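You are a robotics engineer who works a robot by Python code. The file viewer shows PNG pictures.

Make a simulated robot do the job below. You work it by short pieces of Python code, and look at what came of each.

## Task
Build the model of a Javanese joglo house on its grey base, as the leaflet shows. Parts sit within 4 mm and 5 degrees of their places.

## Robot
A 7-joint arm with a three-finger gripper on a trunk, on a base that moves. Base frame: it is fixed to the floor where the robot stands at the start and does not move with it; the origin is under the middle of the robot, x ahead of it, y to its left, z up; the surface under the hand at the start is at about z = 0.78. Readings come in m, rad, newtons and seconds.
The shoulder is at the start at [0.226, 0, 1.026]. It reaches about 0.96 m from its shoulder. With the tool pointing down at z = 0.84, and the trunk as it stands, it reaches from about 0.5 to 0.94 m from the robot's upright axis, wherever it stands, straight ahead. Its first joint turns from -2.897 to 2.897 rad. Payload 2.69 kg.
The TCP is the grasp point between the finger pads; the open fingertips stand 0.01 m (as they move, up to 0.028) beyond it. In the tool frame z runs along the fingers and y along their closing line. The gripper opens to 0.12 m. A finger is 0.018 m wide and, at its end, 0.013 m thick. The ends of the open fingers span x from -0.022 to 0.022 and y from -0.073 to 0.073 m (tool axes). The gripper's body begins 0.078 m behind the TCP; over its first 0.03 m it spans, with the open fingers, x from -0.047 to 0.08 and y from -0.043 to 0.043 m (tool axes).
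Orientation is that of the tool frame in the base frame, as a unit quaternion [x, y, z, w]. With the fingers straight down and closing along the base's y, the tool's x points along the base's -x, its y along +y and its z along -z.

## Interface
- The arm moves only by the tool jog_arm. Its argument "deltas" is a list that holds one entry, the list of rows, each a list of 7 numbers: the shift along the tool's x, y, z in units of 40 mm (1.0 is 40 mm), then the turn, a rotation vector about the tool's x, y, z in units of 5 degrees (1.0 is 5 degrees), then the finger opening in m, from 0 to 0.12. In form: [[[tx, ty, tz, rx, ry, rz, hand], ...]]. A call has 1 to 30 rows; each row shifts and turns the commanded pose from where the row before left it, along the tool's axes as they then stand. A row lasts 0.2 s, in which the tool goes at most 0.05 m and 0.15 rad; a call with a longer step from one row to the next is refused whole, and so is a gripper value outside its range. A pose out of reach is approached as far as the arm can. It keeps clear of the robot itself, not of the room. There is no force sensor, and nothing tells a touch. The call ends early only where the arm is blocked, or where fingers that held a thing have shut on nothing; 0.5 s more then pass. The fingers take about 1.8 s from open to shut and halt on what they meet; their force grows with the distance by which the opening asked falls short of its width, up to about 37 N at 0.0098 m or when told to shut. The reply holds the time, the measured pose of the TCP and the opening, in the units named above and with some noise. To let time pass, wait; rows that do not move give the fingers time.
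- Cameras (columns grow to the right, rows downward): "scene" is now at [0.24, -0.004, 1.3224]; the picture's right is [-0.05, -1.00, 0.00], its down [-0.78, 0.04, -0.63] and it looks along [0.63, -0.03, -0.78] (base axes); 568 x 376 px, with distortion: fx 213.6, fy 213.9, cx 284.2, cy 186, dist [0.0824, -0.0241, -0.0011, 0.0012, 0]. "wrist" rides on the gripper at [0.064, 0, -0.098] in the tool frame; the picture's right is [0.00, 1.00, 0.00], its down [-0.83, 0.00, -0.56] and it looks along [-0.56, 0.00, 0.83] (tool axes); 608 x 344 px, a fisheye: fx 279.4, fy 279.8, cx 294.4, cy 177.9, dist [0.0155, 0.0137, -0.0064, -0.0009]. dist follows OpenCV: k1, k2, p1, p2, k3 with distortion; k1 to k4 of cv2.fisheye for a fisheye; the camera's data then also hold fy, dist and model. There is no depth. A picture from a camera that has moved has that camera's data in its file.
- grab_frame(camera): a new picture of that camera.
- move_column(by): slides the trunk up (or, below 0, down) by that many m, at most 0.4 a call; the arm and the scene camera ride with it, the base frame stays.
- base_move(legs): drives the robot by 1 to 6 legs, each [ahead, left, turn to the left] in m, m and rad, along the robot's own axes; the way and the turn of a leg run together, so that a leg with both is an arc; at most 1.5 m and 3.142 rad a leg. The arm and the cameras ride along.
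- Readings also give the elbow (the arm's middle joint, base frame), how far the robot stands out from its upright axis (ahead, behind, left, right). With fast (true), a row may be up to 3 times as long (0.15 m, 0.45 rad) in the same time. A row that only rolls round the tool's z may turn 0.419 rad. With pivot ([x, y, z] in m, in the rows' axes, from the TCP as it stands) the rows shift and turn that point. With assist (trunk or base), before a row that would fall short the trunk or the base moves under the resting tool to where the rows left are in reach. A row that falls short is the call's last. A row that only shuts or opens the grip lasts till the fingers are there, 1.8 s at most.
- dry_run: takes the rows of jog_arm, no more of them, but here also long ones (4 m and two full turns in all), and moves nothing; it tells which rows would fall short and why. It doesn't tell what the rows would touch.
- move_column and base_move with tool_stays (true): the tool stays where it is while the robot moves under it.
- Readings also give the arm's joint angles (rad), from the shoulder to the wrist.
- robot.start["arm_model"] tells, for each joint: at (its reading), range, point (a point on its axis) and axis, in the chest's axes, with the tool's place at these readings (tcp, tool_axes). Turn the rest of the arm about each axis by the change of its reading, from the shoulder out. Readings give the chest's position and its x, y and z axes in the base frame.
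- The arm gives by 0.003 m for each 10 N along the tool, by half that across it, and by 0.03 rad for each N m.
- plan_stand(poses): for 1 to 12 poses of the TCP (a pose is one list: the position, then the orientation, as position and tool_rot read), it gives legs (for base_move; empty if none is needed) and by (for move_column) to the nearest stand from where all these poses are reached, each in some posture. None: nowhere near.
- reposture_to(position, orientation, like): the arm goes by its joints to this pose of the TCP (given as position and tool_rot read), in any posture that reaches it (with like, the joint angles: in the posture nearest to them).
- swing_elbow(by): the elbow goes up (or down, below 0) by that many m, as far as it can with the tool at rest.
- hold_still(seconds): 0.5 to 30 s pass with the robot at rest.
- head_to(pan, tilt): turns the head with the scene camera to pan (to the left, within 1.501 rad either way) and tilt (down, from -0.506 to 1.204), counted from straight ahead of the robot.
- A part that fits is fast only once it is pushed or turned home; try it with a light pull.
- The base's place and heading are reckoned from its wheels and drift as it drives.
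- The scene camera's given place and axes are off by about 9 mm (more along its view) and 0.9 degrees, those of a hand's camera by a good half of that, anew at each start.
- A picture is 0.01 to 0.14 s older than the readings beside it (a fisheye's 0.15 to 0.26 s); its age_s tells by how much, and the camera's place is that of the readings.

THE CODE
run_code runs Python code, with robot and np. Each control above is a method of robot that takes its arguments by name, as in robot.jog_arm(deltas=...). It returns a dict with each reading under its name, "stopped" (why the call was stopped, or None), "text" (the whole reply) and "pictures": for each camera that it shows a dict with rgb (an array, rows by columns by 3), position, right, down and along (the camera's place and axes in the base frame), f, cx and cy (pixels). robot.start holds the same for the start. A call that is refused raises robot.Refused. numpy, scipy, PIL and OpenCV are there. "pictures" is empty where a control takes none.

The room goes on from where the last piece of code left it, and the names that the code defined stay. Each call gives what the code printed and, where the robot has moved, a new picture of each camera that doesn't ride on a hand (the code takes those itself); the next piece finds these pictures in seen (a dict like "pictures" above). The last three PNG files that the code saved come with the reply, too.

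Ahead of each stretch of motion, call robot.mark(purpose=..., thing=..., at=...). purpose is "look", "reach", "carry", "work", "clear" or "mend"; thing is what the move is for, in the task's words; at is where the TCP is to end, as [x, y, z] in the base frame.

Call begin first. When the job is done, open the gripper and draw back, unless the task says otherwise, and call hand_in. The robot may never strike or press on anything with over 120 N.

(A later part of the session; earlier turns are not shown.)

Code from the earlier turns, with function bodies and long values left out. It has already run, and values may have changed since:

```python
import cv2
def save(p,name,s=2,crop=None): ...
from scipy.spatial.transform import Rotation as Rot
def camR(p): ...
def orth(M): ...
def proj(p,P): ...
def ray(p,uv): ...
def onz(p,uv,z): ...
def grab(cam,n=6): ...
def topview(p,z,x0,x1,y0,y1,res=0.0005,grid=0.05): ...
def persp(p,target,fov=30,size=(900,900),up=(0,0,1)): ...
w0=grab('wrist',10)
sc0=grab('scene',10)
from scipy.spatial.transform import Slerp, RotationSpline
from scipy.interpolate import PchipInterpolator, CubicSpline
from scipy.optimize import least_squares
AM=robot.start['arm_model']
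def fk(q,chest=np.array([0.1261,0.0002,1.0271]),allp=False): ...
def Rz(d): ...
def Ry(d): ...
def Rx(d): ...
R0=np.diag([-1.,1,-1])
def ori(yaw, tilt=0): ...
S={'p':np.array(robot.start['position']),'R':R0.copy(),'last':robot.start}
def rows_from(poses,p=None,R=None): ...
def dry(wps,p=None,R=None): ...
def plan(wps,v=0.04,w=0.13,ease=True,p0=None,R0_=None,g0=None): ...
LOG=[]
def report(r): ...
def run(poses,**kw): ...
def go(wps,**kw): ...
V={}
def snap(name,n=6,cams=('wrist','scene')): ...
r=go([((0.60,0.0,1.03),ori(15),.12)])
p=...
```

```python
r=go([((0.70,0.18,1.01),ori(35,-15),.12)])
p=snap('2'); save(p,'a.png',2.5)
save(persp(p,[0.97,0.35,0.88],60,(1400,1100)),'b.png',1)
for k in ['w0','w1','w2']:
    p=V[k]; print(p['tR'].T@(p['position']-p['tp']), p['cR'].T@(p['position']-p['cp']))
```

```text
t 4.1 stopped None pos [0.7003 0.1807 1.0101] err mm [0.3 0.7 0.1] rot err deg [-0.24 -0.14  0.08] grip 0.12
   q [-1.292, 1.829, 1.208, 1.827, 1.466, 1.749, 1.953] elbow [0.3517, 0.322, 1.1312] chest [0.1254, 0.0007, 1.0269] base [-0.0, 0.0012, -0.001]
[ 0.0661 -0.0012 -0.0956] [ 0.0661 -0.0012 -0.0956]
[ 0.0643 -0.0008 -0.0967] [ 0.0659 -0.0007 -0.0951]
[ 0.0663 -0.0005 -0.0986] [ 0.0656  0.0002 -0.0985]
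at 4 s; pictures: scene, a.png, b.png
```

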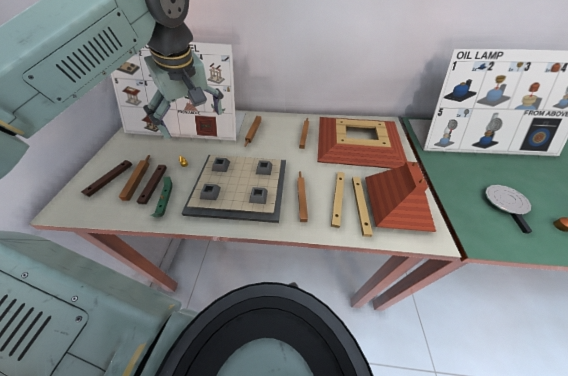

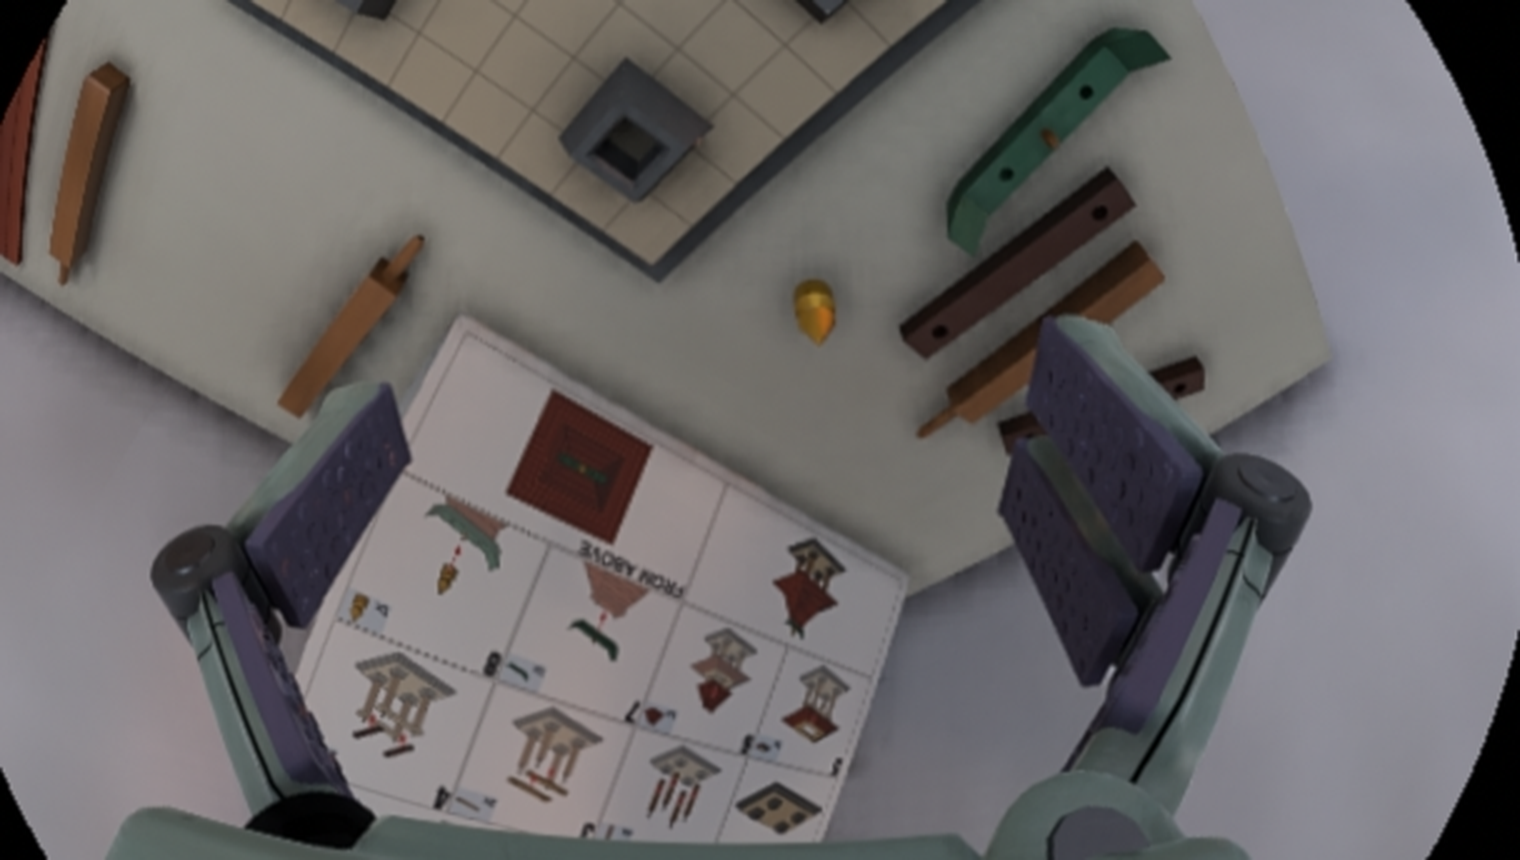

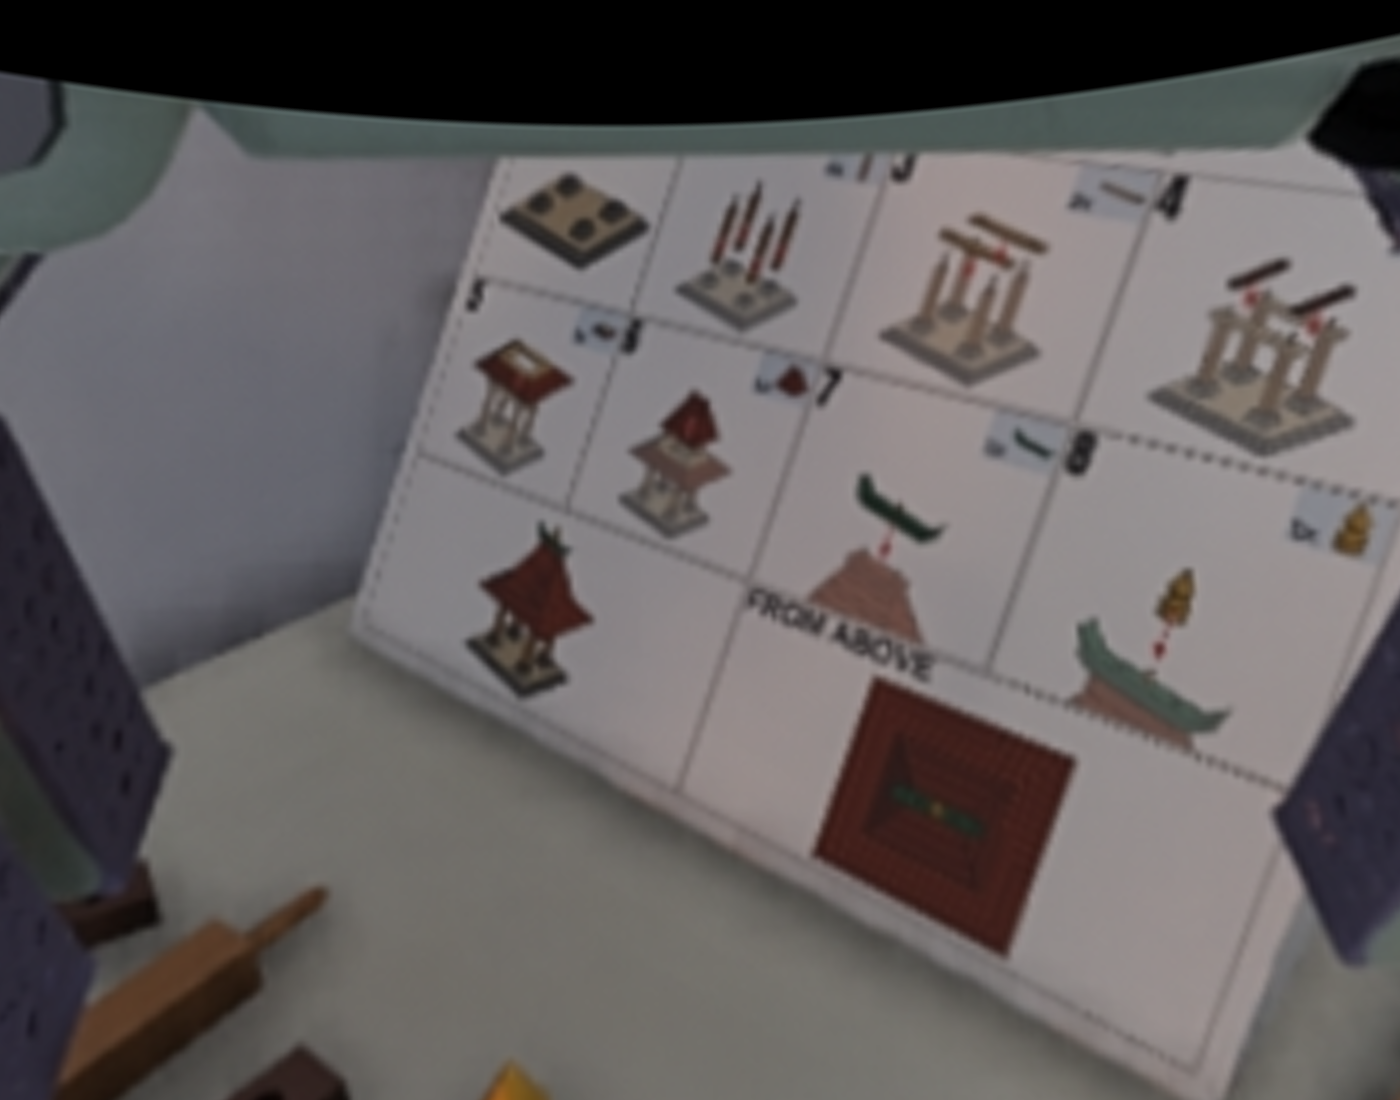

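```python
r=go([((0.745,0.39,0.95),ori(178),.055)])
p=snap('3'); save(p,'a.png',2.5)
for k in ['w0','w1','w2','w3']:
    p=V[k]; P,R=fk(p['q']); print(p['tR'].T@(p['position']-p['tp']), p['cR'].T@(p['position']-p['cp']),R.T@(p['position']-P),'fk-cmd',(P-p['cp'])*1000,np.degrees(Rot.from_matrix(R@p['cR'].T).as_rotvec()).round(2), np.degrees(Rot.from_matrix(p['cR'].T@orth(camR(p))).as_rotvec()).round(2),np.degrees(Rot.from_matrix(p['tR'].T@orth(camR(p))).as_rotvec()).round(2))
for k in ['s0','s1','s2','s3']: print(V[k]['position'],V[k]['along'])
print([robot.grab_frame(camera='wrist')['pictures']['wrist']['position'] for i in range(4)])
print(robot.grab_frame(camera='wrist').keys())
```

```text
t 8.8 stopped None pos [0.7454 0.3905 0.9496] err mm [ 0.4  0.5 -0.4] rot err deg [-0.11  0.12  0.28] grip 0.0536
   q [-1.145, 1.794, 1.48, 0.974, 1.433, 1.772, 0.176] elbow [0.4013, 0.3056, 1.11] chest [0.1254, 0.0007, 1.0269] base [-0.0, 0.0012, -0.001]
[ 0.0661 -0.0012 -0.0956] [ 0.0661 -0.0012 -0.0956] [ 0.0664 -0.0021 -0.0954] fk-cmd [0.3515 0.8466 0.2215] [-0.04 -0.01  0.04] [-26.54 -26.44  86.9 ] [-26.54 -26.44  86.9 ]
[ 0.0643 -0.0008 -0.0967] [ 0.0659 -0.0007 -0.0951] [ 0.0645 -0.0014 -0.0956] fk-cmd [-1.5897  0.4723 -0.5218] [ 0.13  0.03 -0.08] [-26.45 -26.49  86.91] [-26.54 -26.58  86.84]
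[ 0.0663 -0.0005 -0.0986] [ 0.0656  0.0002 -0.0985] [ 0.0662 -0.001  -0.0968] fk-cmd [-0.6999  1.0552  1.6852] [-0.15  0.04  0.11] [-26.33 -26.27  86.81] [-26.51 -26.14  87.02]
[ 0.0629  0.0021 -0.0979] [ 0.0635  0.0011 -0.0974] [ 0.063   0.0023 -0.0971] fk-cmd [0.307  0.6407 0.4324] [-0.08  0.12  0.33] [-26.72 -26.38  86.54] [-26.5  -26.46  86.8 ]
[ 0.24   -0.004   1.3224] [ 0.6288 -0.03   -0.7769]
[ 0.24   -0.0042  1.3219] [ 0.6289 -0.03   -0.7769]
[ 0.24   -0.0041  1.3219] [ 0.6289 -0.03   -0.7769]
[ 0.2401 -0.004   1.3219] [ 0.6288 -0.03   -0.777 ]
[array([0.8084, 0.3867, 1.0474]), array([0.8084, 0.3867, 1.0474]), array([0.8084, 0.3867, 1.0474]), array([0.8084, 0.3867, 1.0474])]
dict_keys(['stopped', 'text', 'taken', 'pictures'])
at 9 s; pictures: scene, a.png
```

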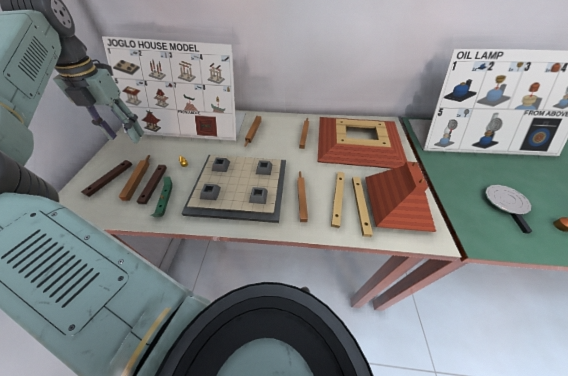

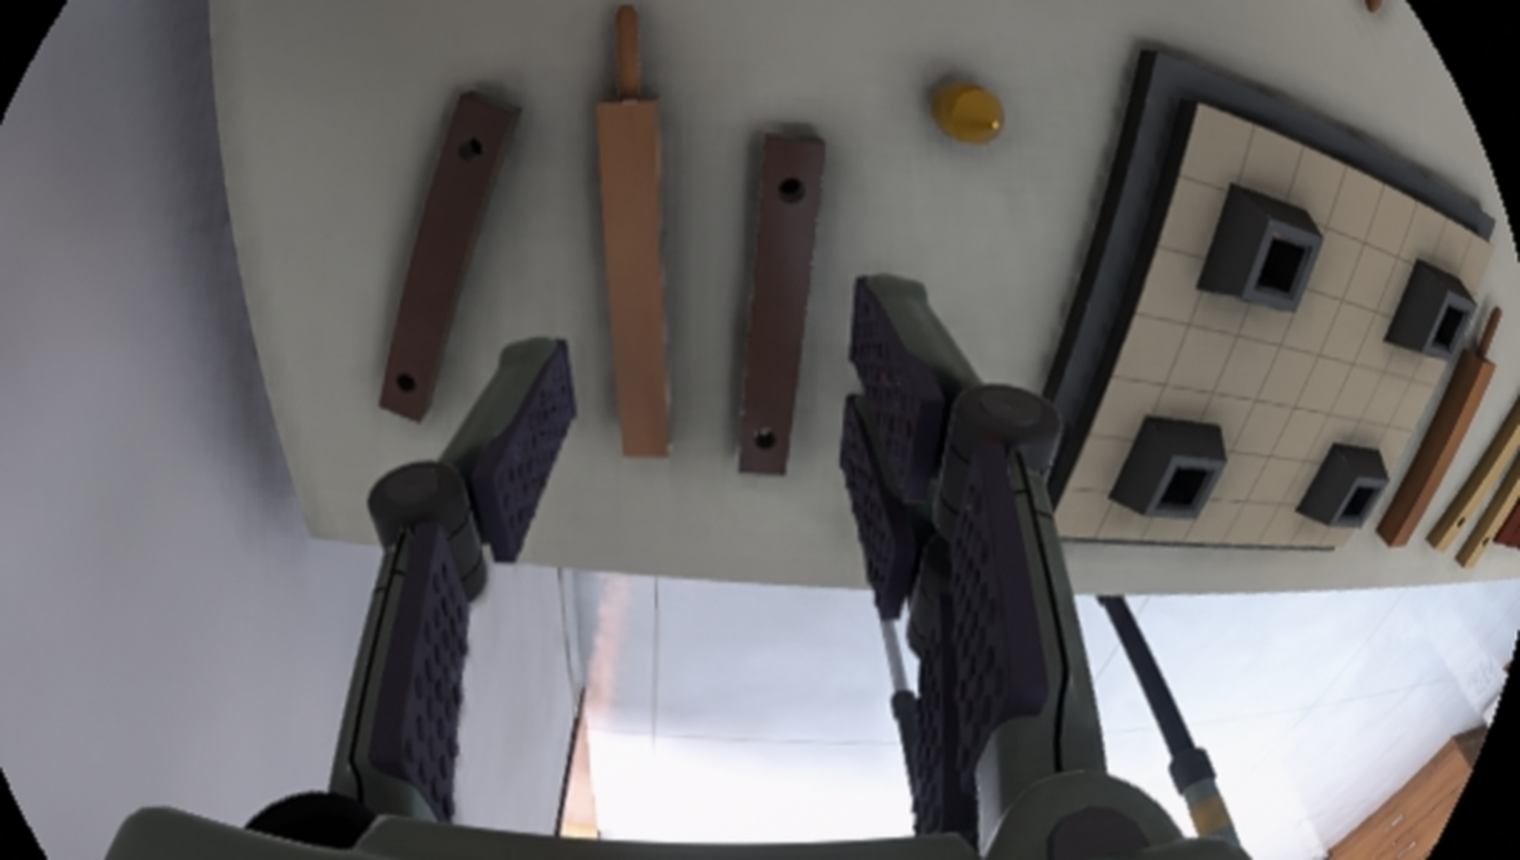

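```python
def U(x,y,s=2.5): return np.array([(x+.5)/s-.5,(y+.5)/s-.5])
def blob(p,uv,r=5):
    g=p['rgb'].astype(float).sum(2)
    for it in range(3):
        i0,j0=int(round(uv[1])),int(round(uv[0]))
        I,J=np.mgrid[max(i0-r-1,0):i0+r+2,j0-r-1:j0+r+2]
        d=np.hypot(I-uv[1],J-uv[0]); v=g[I,J]
        bg=np.median(v[(d>r-1)&(d<=r+.3)]); lo=v[d<r].min()
        w=np.clip((bg-v)/(bg-lo)*2-0.4,0,1)*(d<=r)
        uv=np.array([(J*w).sum(),(I*w).sum()])/w.sum()
    return uv
OB={'w0':dict(LB0=(708,38),LB1=(684,275),LA0=(839,92),LA1=(764,312),RNR=(516,504),RNL=(711,534),RFR=(518,609),RFL=(691,635),FNR=(1130,140),FNL=(1371,236)),
'w1':dict(LB1=(246,203),LA1=(315,255),LA0=(398,14),RNR=(110,414),RFR=(127,523),FNR=(749,97),FNL=(1151,305),FFR=(603,458),FFL=(958,574),G0=(1218,356),DA0=(1247,423)),
'w2':dict(FFL=(655,264),G0=(1086,92),G1=(1006,174),DA0=(1100,213),DA1=(940,331),DB0=(1180,386)),
'w3':dict(DB1=(471,149),DB0=(406,383),DA1=(791,189),DA0=(765,438),FFL=(1197,101)),
's1':dict(LA1=(849,447),LA0=(842,538),LB1=(894,459),LB0=(915,559),RNL=(857,353),RNR=(960,358),RFL=(854,305),RFR=(949,311),FNR=(686,531),FNL=(469,515),FFR=(701,400))}
OB={k:{n:U(*x) for n,x in d.items()} for k,d in OB.items()}
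for k,d in OB.items():
    for n in d:
        if n[0] in 'LR': d[n]=blob(V[k],d[n],4 if k[0]=='w' else 3)
CAL={'w':np.zeros(6),'s':np.zeros(6)}
def cal(p,c=None):
    if c is None: c=CAL['w' if p['model']=='fisheye' else 's']
    R=orth(camR(p)); q=dict(p); q['position']=p['position']+R@c[:3]
    R=R@Rot.from_rotvec(c[3:6]).as_matrix(); q['right'],q['down'],q['along']=R.T; return q
def tri(obs):
    A=np.zeros((3,3));b=np.zeros(3)
    for p,uv in obs:
        v=ray(p,uv);M=np.eye(3)-np.outer(v,v);A+=M;b+=M@p['position']
    return np.linalg.solve(A,b)
names=sorted(n for n in {n for d in OB.values() for n in d} if sum(n in d for d in OB.values())>1)
X0=np.array([tri([(V[k],OB[k][n]) for k in OB if n in OB[k]]) for n in names])
MR=orth(sum(V[k]['tR'].T@camR(V[k]) for k in ['w0','w1','w2','w3'])); MT=np.array([0.064,0,-0.098])
def fromtool(p,P,R):
    q=dict(p);q['position']=P+R@MT;q['right'],q['down'],q['along']=(R@MR).T;return q
for mode in ['cmd','fk','read','given']:
    W={k:(V[k] if mode=='given' or k[0]=='s' else fromtool(V[k],*{'cmd':(V[k]['cp'],V[k]['cR']),'read':(V[k]['tp'],V[k]['tR']),'fk':fk(V[k]['q'])}[mode])) for k in OB}
    def res(x):
        X=x[12:].reshape(-1,3);o=[]
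        for k in OB:
            q=cal(W[k],x[:6] if k[0]=='w' else x[6:12])
            for i,n in enumerate(names):
                if n in OB[k]: o+=list((proj(q,X[i])-OB[k][n])/0.4)
        return np.r_[o,x[:3]/0.003,x[3:6]/0.006,x[6:9]/0.007,x[9:12]/0.012]
    s=least_squares(res,np.r_[np.zeros(12),X0.ravel()],x_scale=0.001)
    print(mode,s.cost,np.std(s.fun[:-12])*.4,s.x[:12])
CAL['w']=s.x[:6];CAL['s']=s.x[6:12]
PT=dict(zip(names,s.x[12:].reshape(-1,3)))
for n in names: print(n,PT[n])
for a,b in [('LA0','LA1'),('LB0','LB1'),('DA0','DA1'),('RNL','RNR'),('RNL','RFL'),('FNR','FNL'),('FNR','FFR')]: print(a,b,np.linalg.norm(PT[a]-PT[b]))
```

```text
cmd 27.118042447712174 0.2723847863736958 [ 0.0056 -0.0024  0.0007  0.0079 -0.0028  0.0139  0.0029  0.0015  0.0124 -0.009   0.0085  0.0059]
fk 22.006519658003917 0.2530956119317519 [ 0.0055  0.0029 -0.0027  0.0095 -0.0008  0.0073  0.0037 -0.0006  0.0077 -0.0072  0.0048  0.0007]
read 30.51109063458298 0.27881153195426667 [ 0.0066  0.007  -0.0078  0.008   0.0003  0.0063  0.0043 -0.0026  0.0057 -0.0033  0.0041  0.001 ]
given 24.062918104559603 0.25655769556478286 [ 0.0042 -0.0037  0.0001  0.0019  0.      0.013   0.0053  0.0052  0.0142 -0.0059  0.0081  0.0053]
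DA0 [0.6436 0.3741 0.7901]
DA1 [0.7525 0.3625 0.79  ]
DB0 [0.6798 0.5317 0.7908]
FFL [0.7983 0.2075 0.8038]
FFR [ 0.7749 -0.0299  0.7899]
FNL [0.5927 0.2389 0.8014]
FNR [ 0.5594 -0.0001  0.8006]
G0 [0.6074 0.3152 0.7914]
LA0 [ 0.5503 -0.1755  0.7845]
LA1 [ 0.6856 -0.2162  0.7836]
LB0 [ 0.5199 -0.2483  0.7857]
LB1 [ 0.6612 -0.265   0.783 ]
RFL [ 0.9601 -0.2741  0.802 ]
RFR [ 0.9296 -0.4136  0.8066]
RNL [ 0.8449 -0.253   0.8075]
RNR [ 0.8194 -0.3932  0.8065]
LA0 LA1 0.14127653868713386
LB0 LB1 0.1424035148707639
DA0 DA1 0.10954469510163821
RNL RNR 0.14252343234490336
RNL RFL 0.11723190051219207
FNR FNL 0.24123940446369138
FNR FFR 0.2178356957238367
at 9 s; pictures: none, as the robot has not moved
```

```python
ims=[topview(cal(V[k]),0.80,0.53,0.84,-0.07,0.28,0.0005,None) for k in ['w0','w1','w2','w3']]
save(np.vstack([np.hstack(ims[:2]),np.hstack(ims[2:])]),'a.png',1)
save(V['w1'],'b.png',8,(250,50,420,210))
save(V['w2'],'c.png',12,(210,10,300,90))
```

```text
at 9 s; pictures: a.png, b.png, c.png
```

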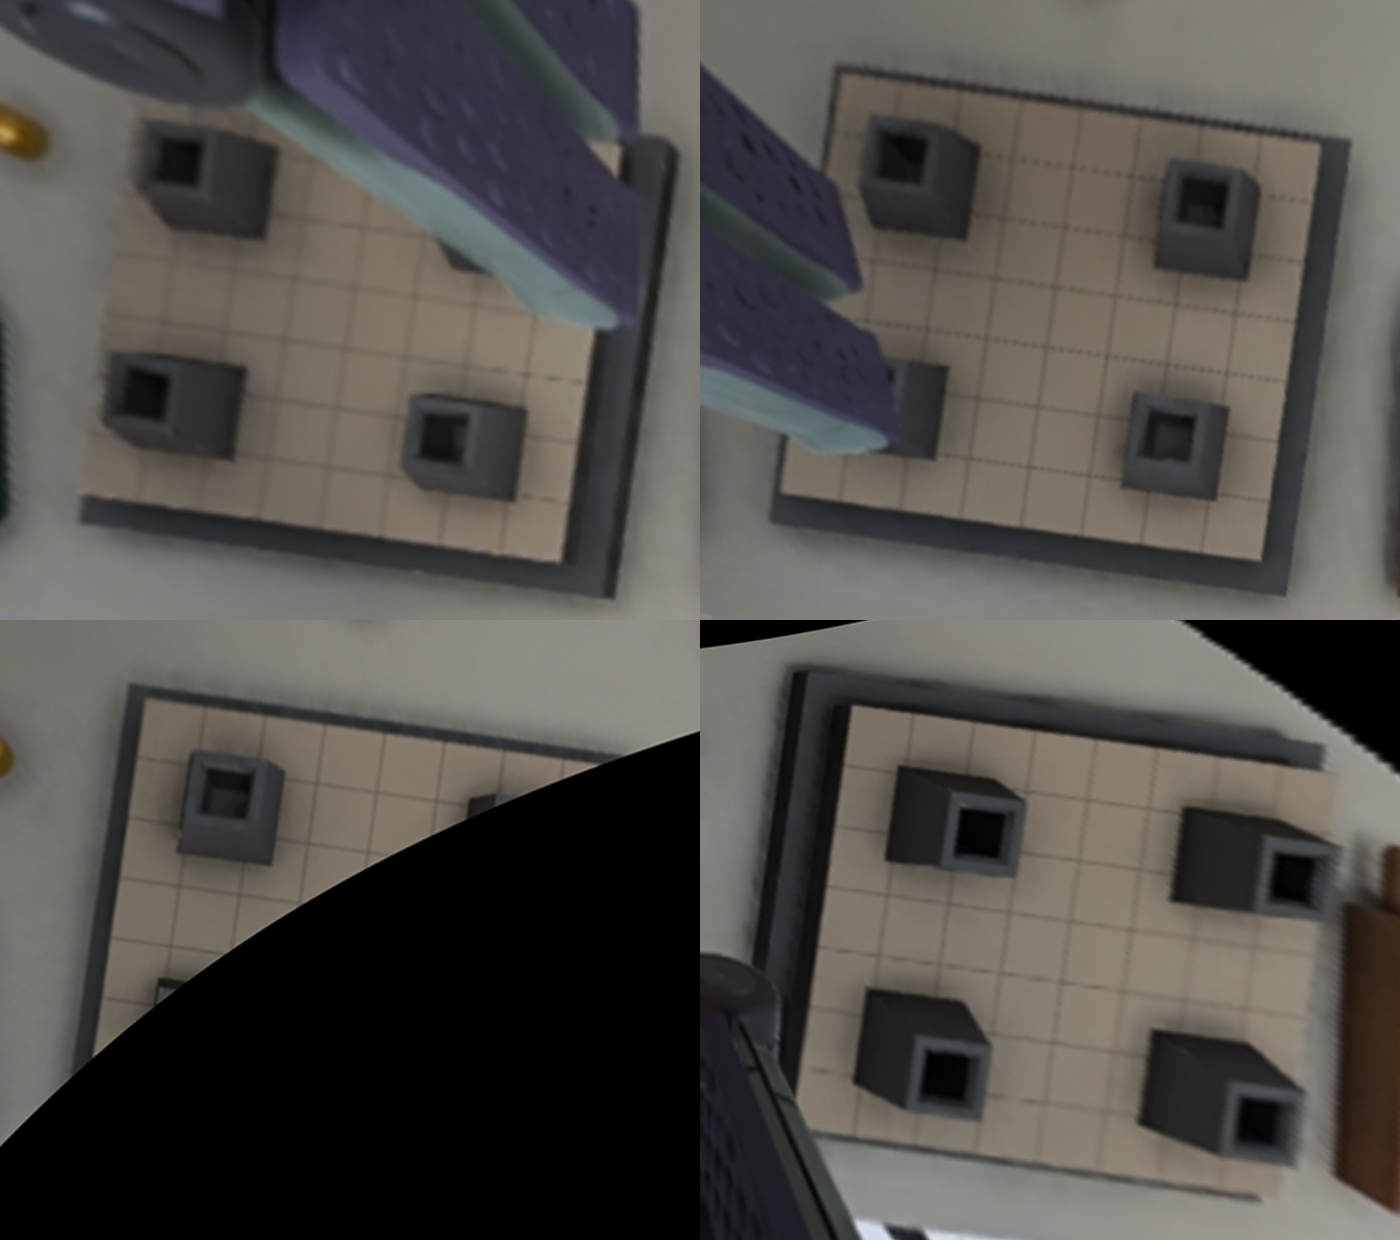

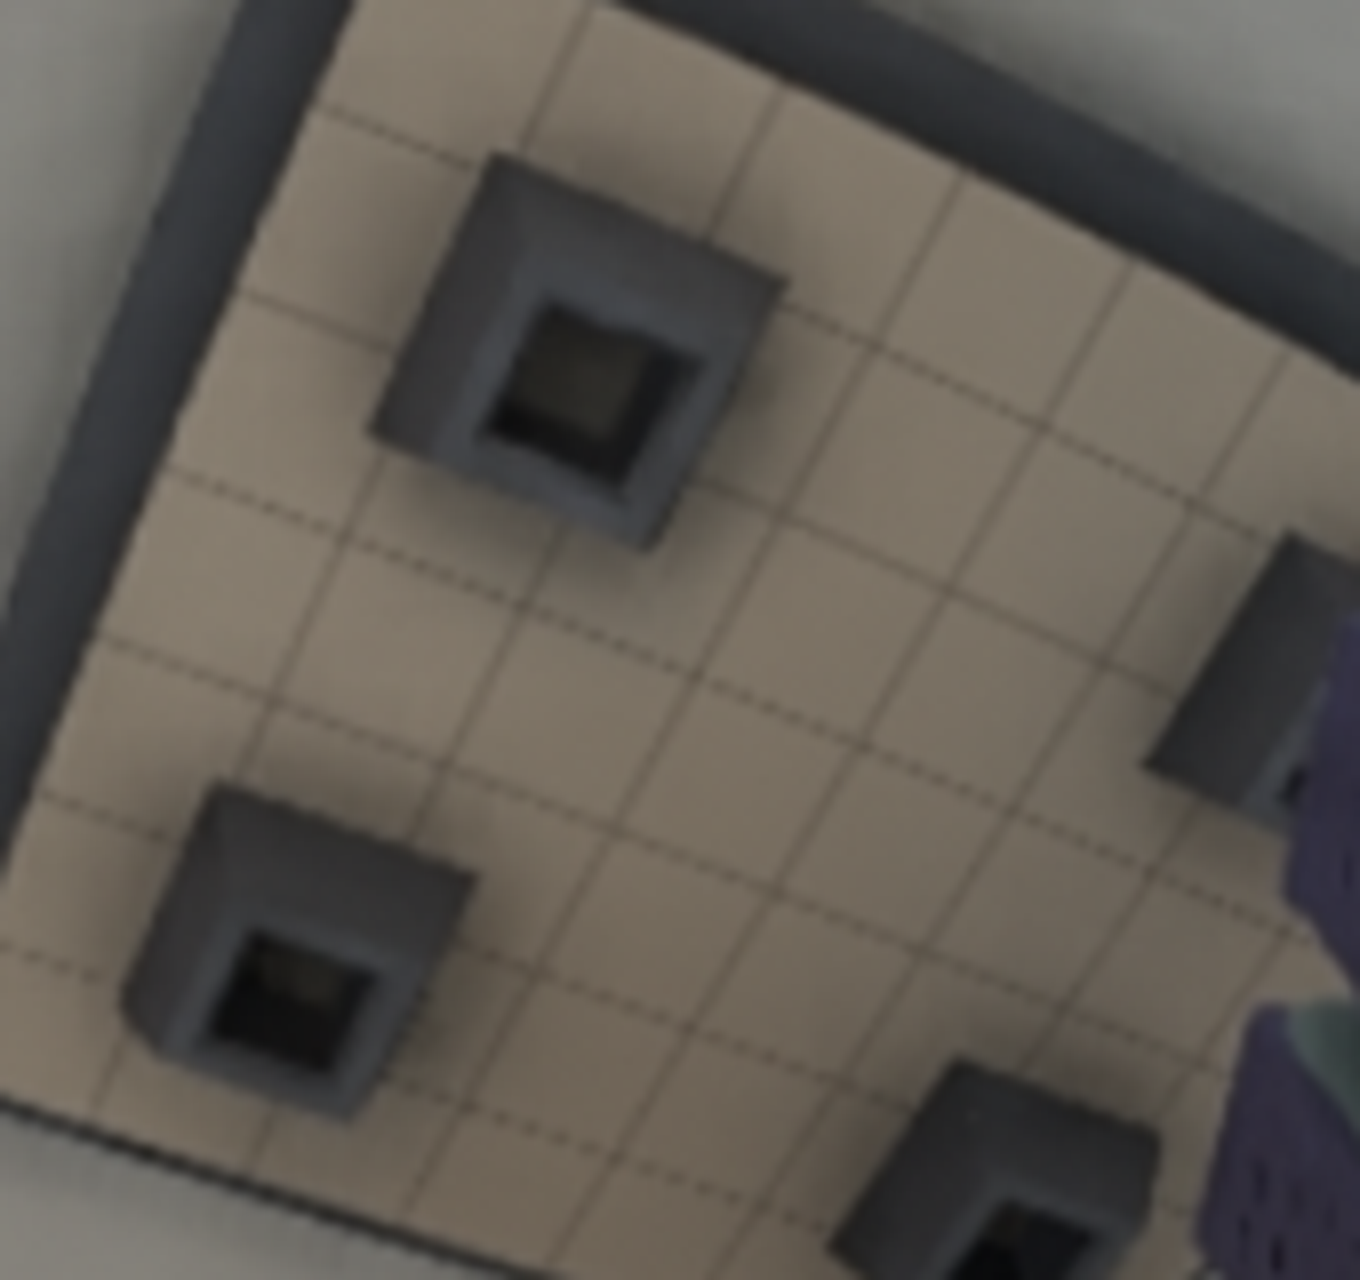

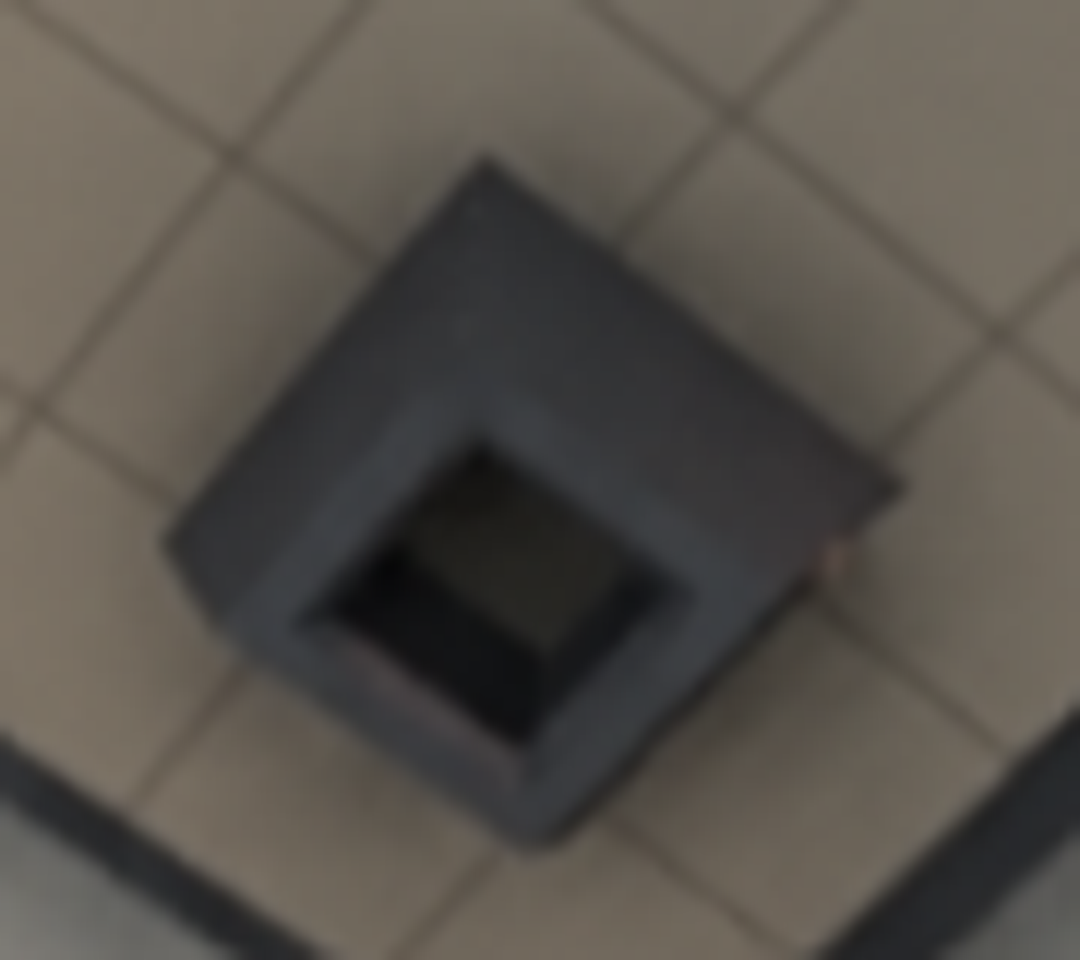

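```python
from scipy.ndimage import map_coordinates
def samp(p,uv):
    if 'f32' not in p: p['f32']=p['rgb'].astype(np.float32)
    sh=uv.shape[:-1]; u=uv.reshape(1,-1,2).astype(np.float32)
    return cv2.remap(p['f32'],u[...,0],u[...,1],cv2.INTER_CUBIC).reshape(sh+(3,))
def profile(p,A,B,r=3,n=9):
    uv=proj(p,A+(B-A)*np.linspace(0,1,n)[:,None]); H,Wd=p['rgb'].shape[:2]
    if uv.min()<2 or uv[:,0].max()>Wd-3 or uv[:,1].max()>H-3: return None
    t=uv[-1]-uv[0];t/=np.linalg.norm(t)+1e-9;nr=np.array([-t[1],t[0]]);ds=np.arange(-r,r+.01,0.125)
    return uv[n//2],nr,ds,samp(p,uv[None]+ds[:,None,None]*nr).mean(1)
BM=np.array([0.6835,0.1035,0.80,np.radians(-7.7),0.21,0.242])
def b2w(B,L): return np.asarray(L)@Rz(np.degrees(B[3])).T+B[:3]
GS=[((i/7-.5,(j+.2)/8-.5,0),(i/7-.5,(j+.8)/8-.5,0)) for i in range(1,7) for j in range(8)]+[(((i+.2)/7-.5,j/8-.5,0),((i+.8)/7-.5,j/8-.5,0)) for i in range(7) for j in range(1,8)]
GS=np.array(GS)
def isfloor(c): return c[0]>45 and 1.05<c[0]/c[1]<1.2 and 1.12<c[0]/c[2]<1.45
def gridobs(p,B,r=3.5):
    out=[]
    for a,b in GS:
        sc=np.array([B[4],B[5],1]); pr=profile(p,b2w(B,a*sc),b2w(B,b*sc),r+1.5,15)
        if pr is None: continue
        c,nr,ds,v=pr
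        g=v.sum(1); k=12; e=(g[:-2*k]+g[2*k:])/2-g[k:-k]; i=e.argmax()
        if i==0 or i==len(e)-1 or e[i]/g[i]<0.025 or e[i]/g[i]>0.3 or abs(g[i]-g[i+2*k])/g[i]>0.05: continue
        if not(isfloor(v[i]) and isfloor(v[i+2*k])): continue
        d=ds[i+k]+0.125*0.5*(e[i-1]-e[i+1])/(e[i-1]-2*e[i]+e[i+1]-1e-9)
        out.append(np.r_[(a+b)/2,c+d*nr,nr])
    return np.array(out).reshape(-1,7)
def gres(p,B,o): return ((proj(p,b2w(B,o[:,:3]*[B[4],B[5],1]))-o[:,3:5])*o[:,5:7]).sum(1)
DV={}
def cv_(k): return cal(cal(V[k]),DV.get(k,np.zeros(6)))
for d in OB.values():
    for n in list(d):
        if n[0]=='F': del d[n]
names=[n for n in names if n[0]!='F']
GO={}
def bundle(keys,mode='given',sp=0.0007,sr=0.002,store=True,verbose=True):
    global BM,PT,ZS
    W={k:(V[k] if mode=='given' or k[0]=='s' else fromtool(V[k],*{'cmd':(V[k]['cp'],V[k]['cR']),'read':(V[k]['tp'],V[k]['tR']),'fk':fk(V[k]['q'])}[mode])) for k in keys}
    nk=len(keys); zi=np.array(['LDRG'.index(n[0]) for n in names])
    def res(x):
        B=x[12:18];D=x[22:22+6*nk].reshape(-1,6);X=np.c_[x[22+6*nk:].reshape(-1,2),x[18:22][zi]];o=[]
        for j,k in enumerate(keys):
            q=cal(cal(W[k],x[:6] if k[0]=='w' else x[6:12]),D[j])
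            ii=[i for i,n in enumerate(names) if n in OB.get(k,{})]
            if ii: o.append(((proj(q,X[ii])-np.array([OB[k][names[i]] for i in ii]))/0.3).ravel())
            if len(GO[k]): o.append(gres(q,B,GO[k])/0.25)
            o.append(D[j]/np.array([sp]*3+[sr]*3)*(1 if k[0]=='w' else 10))
        return np.r_[np.concatenate(o),x[:3]/0.003,x[3:6]/0.006,x[6:9]/0.007,x[9:12]/0.012]
    s=least_squares(res,np.r_[CAL['w'],CAL['s'],BM,.785,.79,.807,.79,np.zeros(6*nk),np.array([PT[n][:2] for n in names]).ravel()],x_scale=0.001,loss='soft_l1',f_scale=2)
    x=s.x; sd=np.sqrt(np.diag(np.linalg.inv(s.jac.T@s.jac)))
    print(mode,'cost',round(s.cost,1),'w',x[:6],'s',x[6:12],'\n  B',x[12:18],np.degrees(x[15]).round(2),'z',x[18:22])
    if verbose:
        print('  sd',sd[:6],sd[12:18])
        for j,k in enumerate(keys): print('  ',k,len(GO[k]),(x[22+6*j:28+6*j]*1000).round(1))
    if store:
        CAL['w'],CAL['s'],BM,ZS=x[:6],x[6:12],x[12:18],x[18:22]
        for j,k in enumerate(keys): DV[k]=x[22+6*j:28+6*j]
        PT=dict(zip(names,np.c_[x[22+6*nk:].reshape(-1,2),ZS[zi]]))
KEYS=['w0','w1','w2','w3','s1']
for it in range(2):
    for k in KEYS: GO[k]=gridobs(cv_(k),BM,3 if it==0 else 1.5)
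    bundle(KEYS)
print([np.std(gres(cv_(k),BM,GO[k])).round(2) for k in KEYS])
for m in ['cmd','fk','read']: bundle(KEYS,m,store=False)
```

```text
given cost 31.7 w [ 0.0037 -0.0031 -0.0051  0.0012 -0.0031  0.0087] s [0.011  0.0096 0.0148 0.005  0.0066 0.0029] 
  B [ 0.6773  0.0999  0.8075 -0.1419  0.2097  0.2399] -8.13 z [0.7926 0.7883 0.8174 0.7908]
  sd [0.0011 0.0023 0.0028 0.0023 0.0023 0.0029] [0.001  0.0012 0.0039 0.0033 0.0008 0.0009]
   w0 45 [ 0.3  0.5  0.3 -0.6  0.4 -0.2]
   w1 60 [-0.3 -0.8 -0.5  1.1 -1.6  0.4]
   w2 16 [ 0.2  0.3 -0.2 -0.9  0.8 -0.4]
   w3 0 [-0.1 -0.3  0.1  0.6 -0.1  1. ]
   s1 39 [0. 0. 0. 0. 0. 0.]
given cost 34.2 w [ 0.0042 -0.0027 -0.0036  0.0014 -0.002   0.0078] s [0.011  0.0099 0.0156 0.0053 0.0052 0.0017] 
  B [ 0.6782  0.1011  0.8062 -0.1407  0.21    0.2402] -8.06 z [0.7913 0.7897 0.816  0.7897]
  sd [0.001  0.0022 0.0024 0.0021 0.0021 0.0028] [0.0007 0.0008 0.0034 0.0031 0.0007 0.0008]
   w0 46 [ 0.3  0.5  0.3 -0.6  0.3 -0.1]
   w1 59 [-0.2 -0.8 -0.7  1.  -1.8  0.5]
   w2 21 [ 0.1  0.2  0.2 -0.7  0.7 -0.6]
   w3 15 [-0.  -0.2  0.   0.5  0.4  1. ]
   s1 44 [0. 0. 0. 0. 0. 0.]
[np.float64(0.13), np.float64(0.05), np.float64(0.08), np.float64(0.09), np.float64(0.13)]
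cmd cost 39.3 w [ 0.0047 -0.0025 -0.0043  0.0017 -0.0022  0.0051] s [0.0093 0.0079 0.0143 0.0055 0.006  0.0003] 
  B [ 0.6795  0.1024  0.8078 -0.1399  0.2102  0.2402] -8.02 z [0.7933 0.7915 0.8183 0.7907]
  sd [0.0011 0.0022 0.0024 0.0021 0.0022 0.0027] [0.0007 0.0008 0.0035 0.0031 0.0007 0.0008]
   w0 46 [ 0.1  0.3  0.3 -0.4 -0.7  1. ]
   w1 59 [-0.2 -1.5  0.5  1.5 -4.2  1.6]
   w2 21 [ 0.4  0.5 -0.4 -0.2  0.8 -0.9]
   w3 15 [-0.   0.1 -0.7 -0.6  3.4 -1.1]
   s1 44 [0. 0. 0. 0. 0. 0.]
fk cost 32.8 w [ 0.0041 -0.0018 -0.004   0.0015 -0.0015  0.0054] s [ 0.0099  0.0072  0.0142  0.0057  0.0039 -0.0001] 
  B [ 0.6796  0.1032  0.8089 -0.1384  0.2102  0.2404] -7.93 z [0.7939 0.7925 0.8188 0.7926]
  sd [0.001  0.0021 0.0023 0.0021 0.0021 0.0027] [0.0007 0.0008 0.0033 0.003  0.0007 0.0008]
   w0 46 [0.1 0.2 0.1 0.2 0.4 1.2]
   w1 59 [-0.3 -0.4  0.1  0.4 -4.  -1.4]
   w2 21 [ 0.4  0.   0.1 -0.1  0.9 -0.1]
   w3 15 [ 0.   0.1 -0.4 -0.3  1.4  0.9]
   s1 44 [ 0.  0.  0.  0.  0. -0.]
read cost 33.2 w [ 0.0049 -0.0011 -0.0058  0.0008 -0.0026  0.0066] s [0.0091 0.0072 0.0128 0.0061 0.0058 0.001 ] 
  B [ 0.6795  0.1028  0.8096 -0.1401  0.2103  0.2404] -8.03 z [0.7947 0.7932 0.8199 0.7931]
  sd [0.0011 0.0021 0.0024 0.0021 0.0022 0.0027] [0.0007 0.0008 0.0034 0.0031 0.0007 0.0008]
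   w0 46 [ 0.  -0.   0.3  0.7 -0.4  0.1]
   w1 59 [-0.2 -0.1  0.1 -0.9 -3.5 -0.2]
   w2 21 [ 0.4  0.2 -0.4  0.2  1.7  0.5]
   w3 15 [-0.  -0.1 -0.2  0.2  1.2  0.3]
   s1 44 [0. 0. 0. 0. 0. 0.]
at 9 s; pictures: none, as the robot has not moved
```

```python
def toolcam(p):
    return cal(fromtool(p,np.zeros(3),np.eye(3)))
q=toolcam(V['w1'])
for uv,y in [((388,384),-.06),((409,460),-.06),((1048,318),.06),((1026,398),.06),((1018,440),.06),((999,510),.06)]:
    v=ray(q,U(*uv)); print(q['position']+v*(y-q['position'][1])/v[1])
q=toolcam(V['w3'])
for uv,y in [((564,340),-.0268),((576,412),-.0268),((857,278),.0268),((850,358),.0268),((846,398),.0268),((840,460),.0268)]:
    v=ray(q,U(*uv)); print(q['position']+v*(y-q['position'][1])/v[1])
save(V['w1'],'a.png',5,(110,110,450,260))
ims=[topview(cv_(k),0.795,0.56,0.85,0.25,0.56,0.0005,None) for k in ['w0','w2','w3','s1']]
save(np.vstack([np.hstack(ims[:2]),np.hstack(ims[2:])]),'b.png',1)
```

```text
[ 0.0123 -0.06    0.0053]
[-0.0045 -0.06    0.005 ]
[0.0228 0.06   0.0092]
[0.0052 0.06   0.011 ]
[-0.0038  0.06    0.0101]
[-0.0218  0.06    0.0105]
[ 0.0162 -0.0268  0.013 ]
[ 0.0001 -0.0268  0.0145]
[0.0239 0.0268 0.0231]
[0.0067 0.0268 0.0238]
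[-0.0028  0.0268  0.0244]
[-0.0185  0.0268  0.0246]
at 9 s; pictures: a.png, b.png
```

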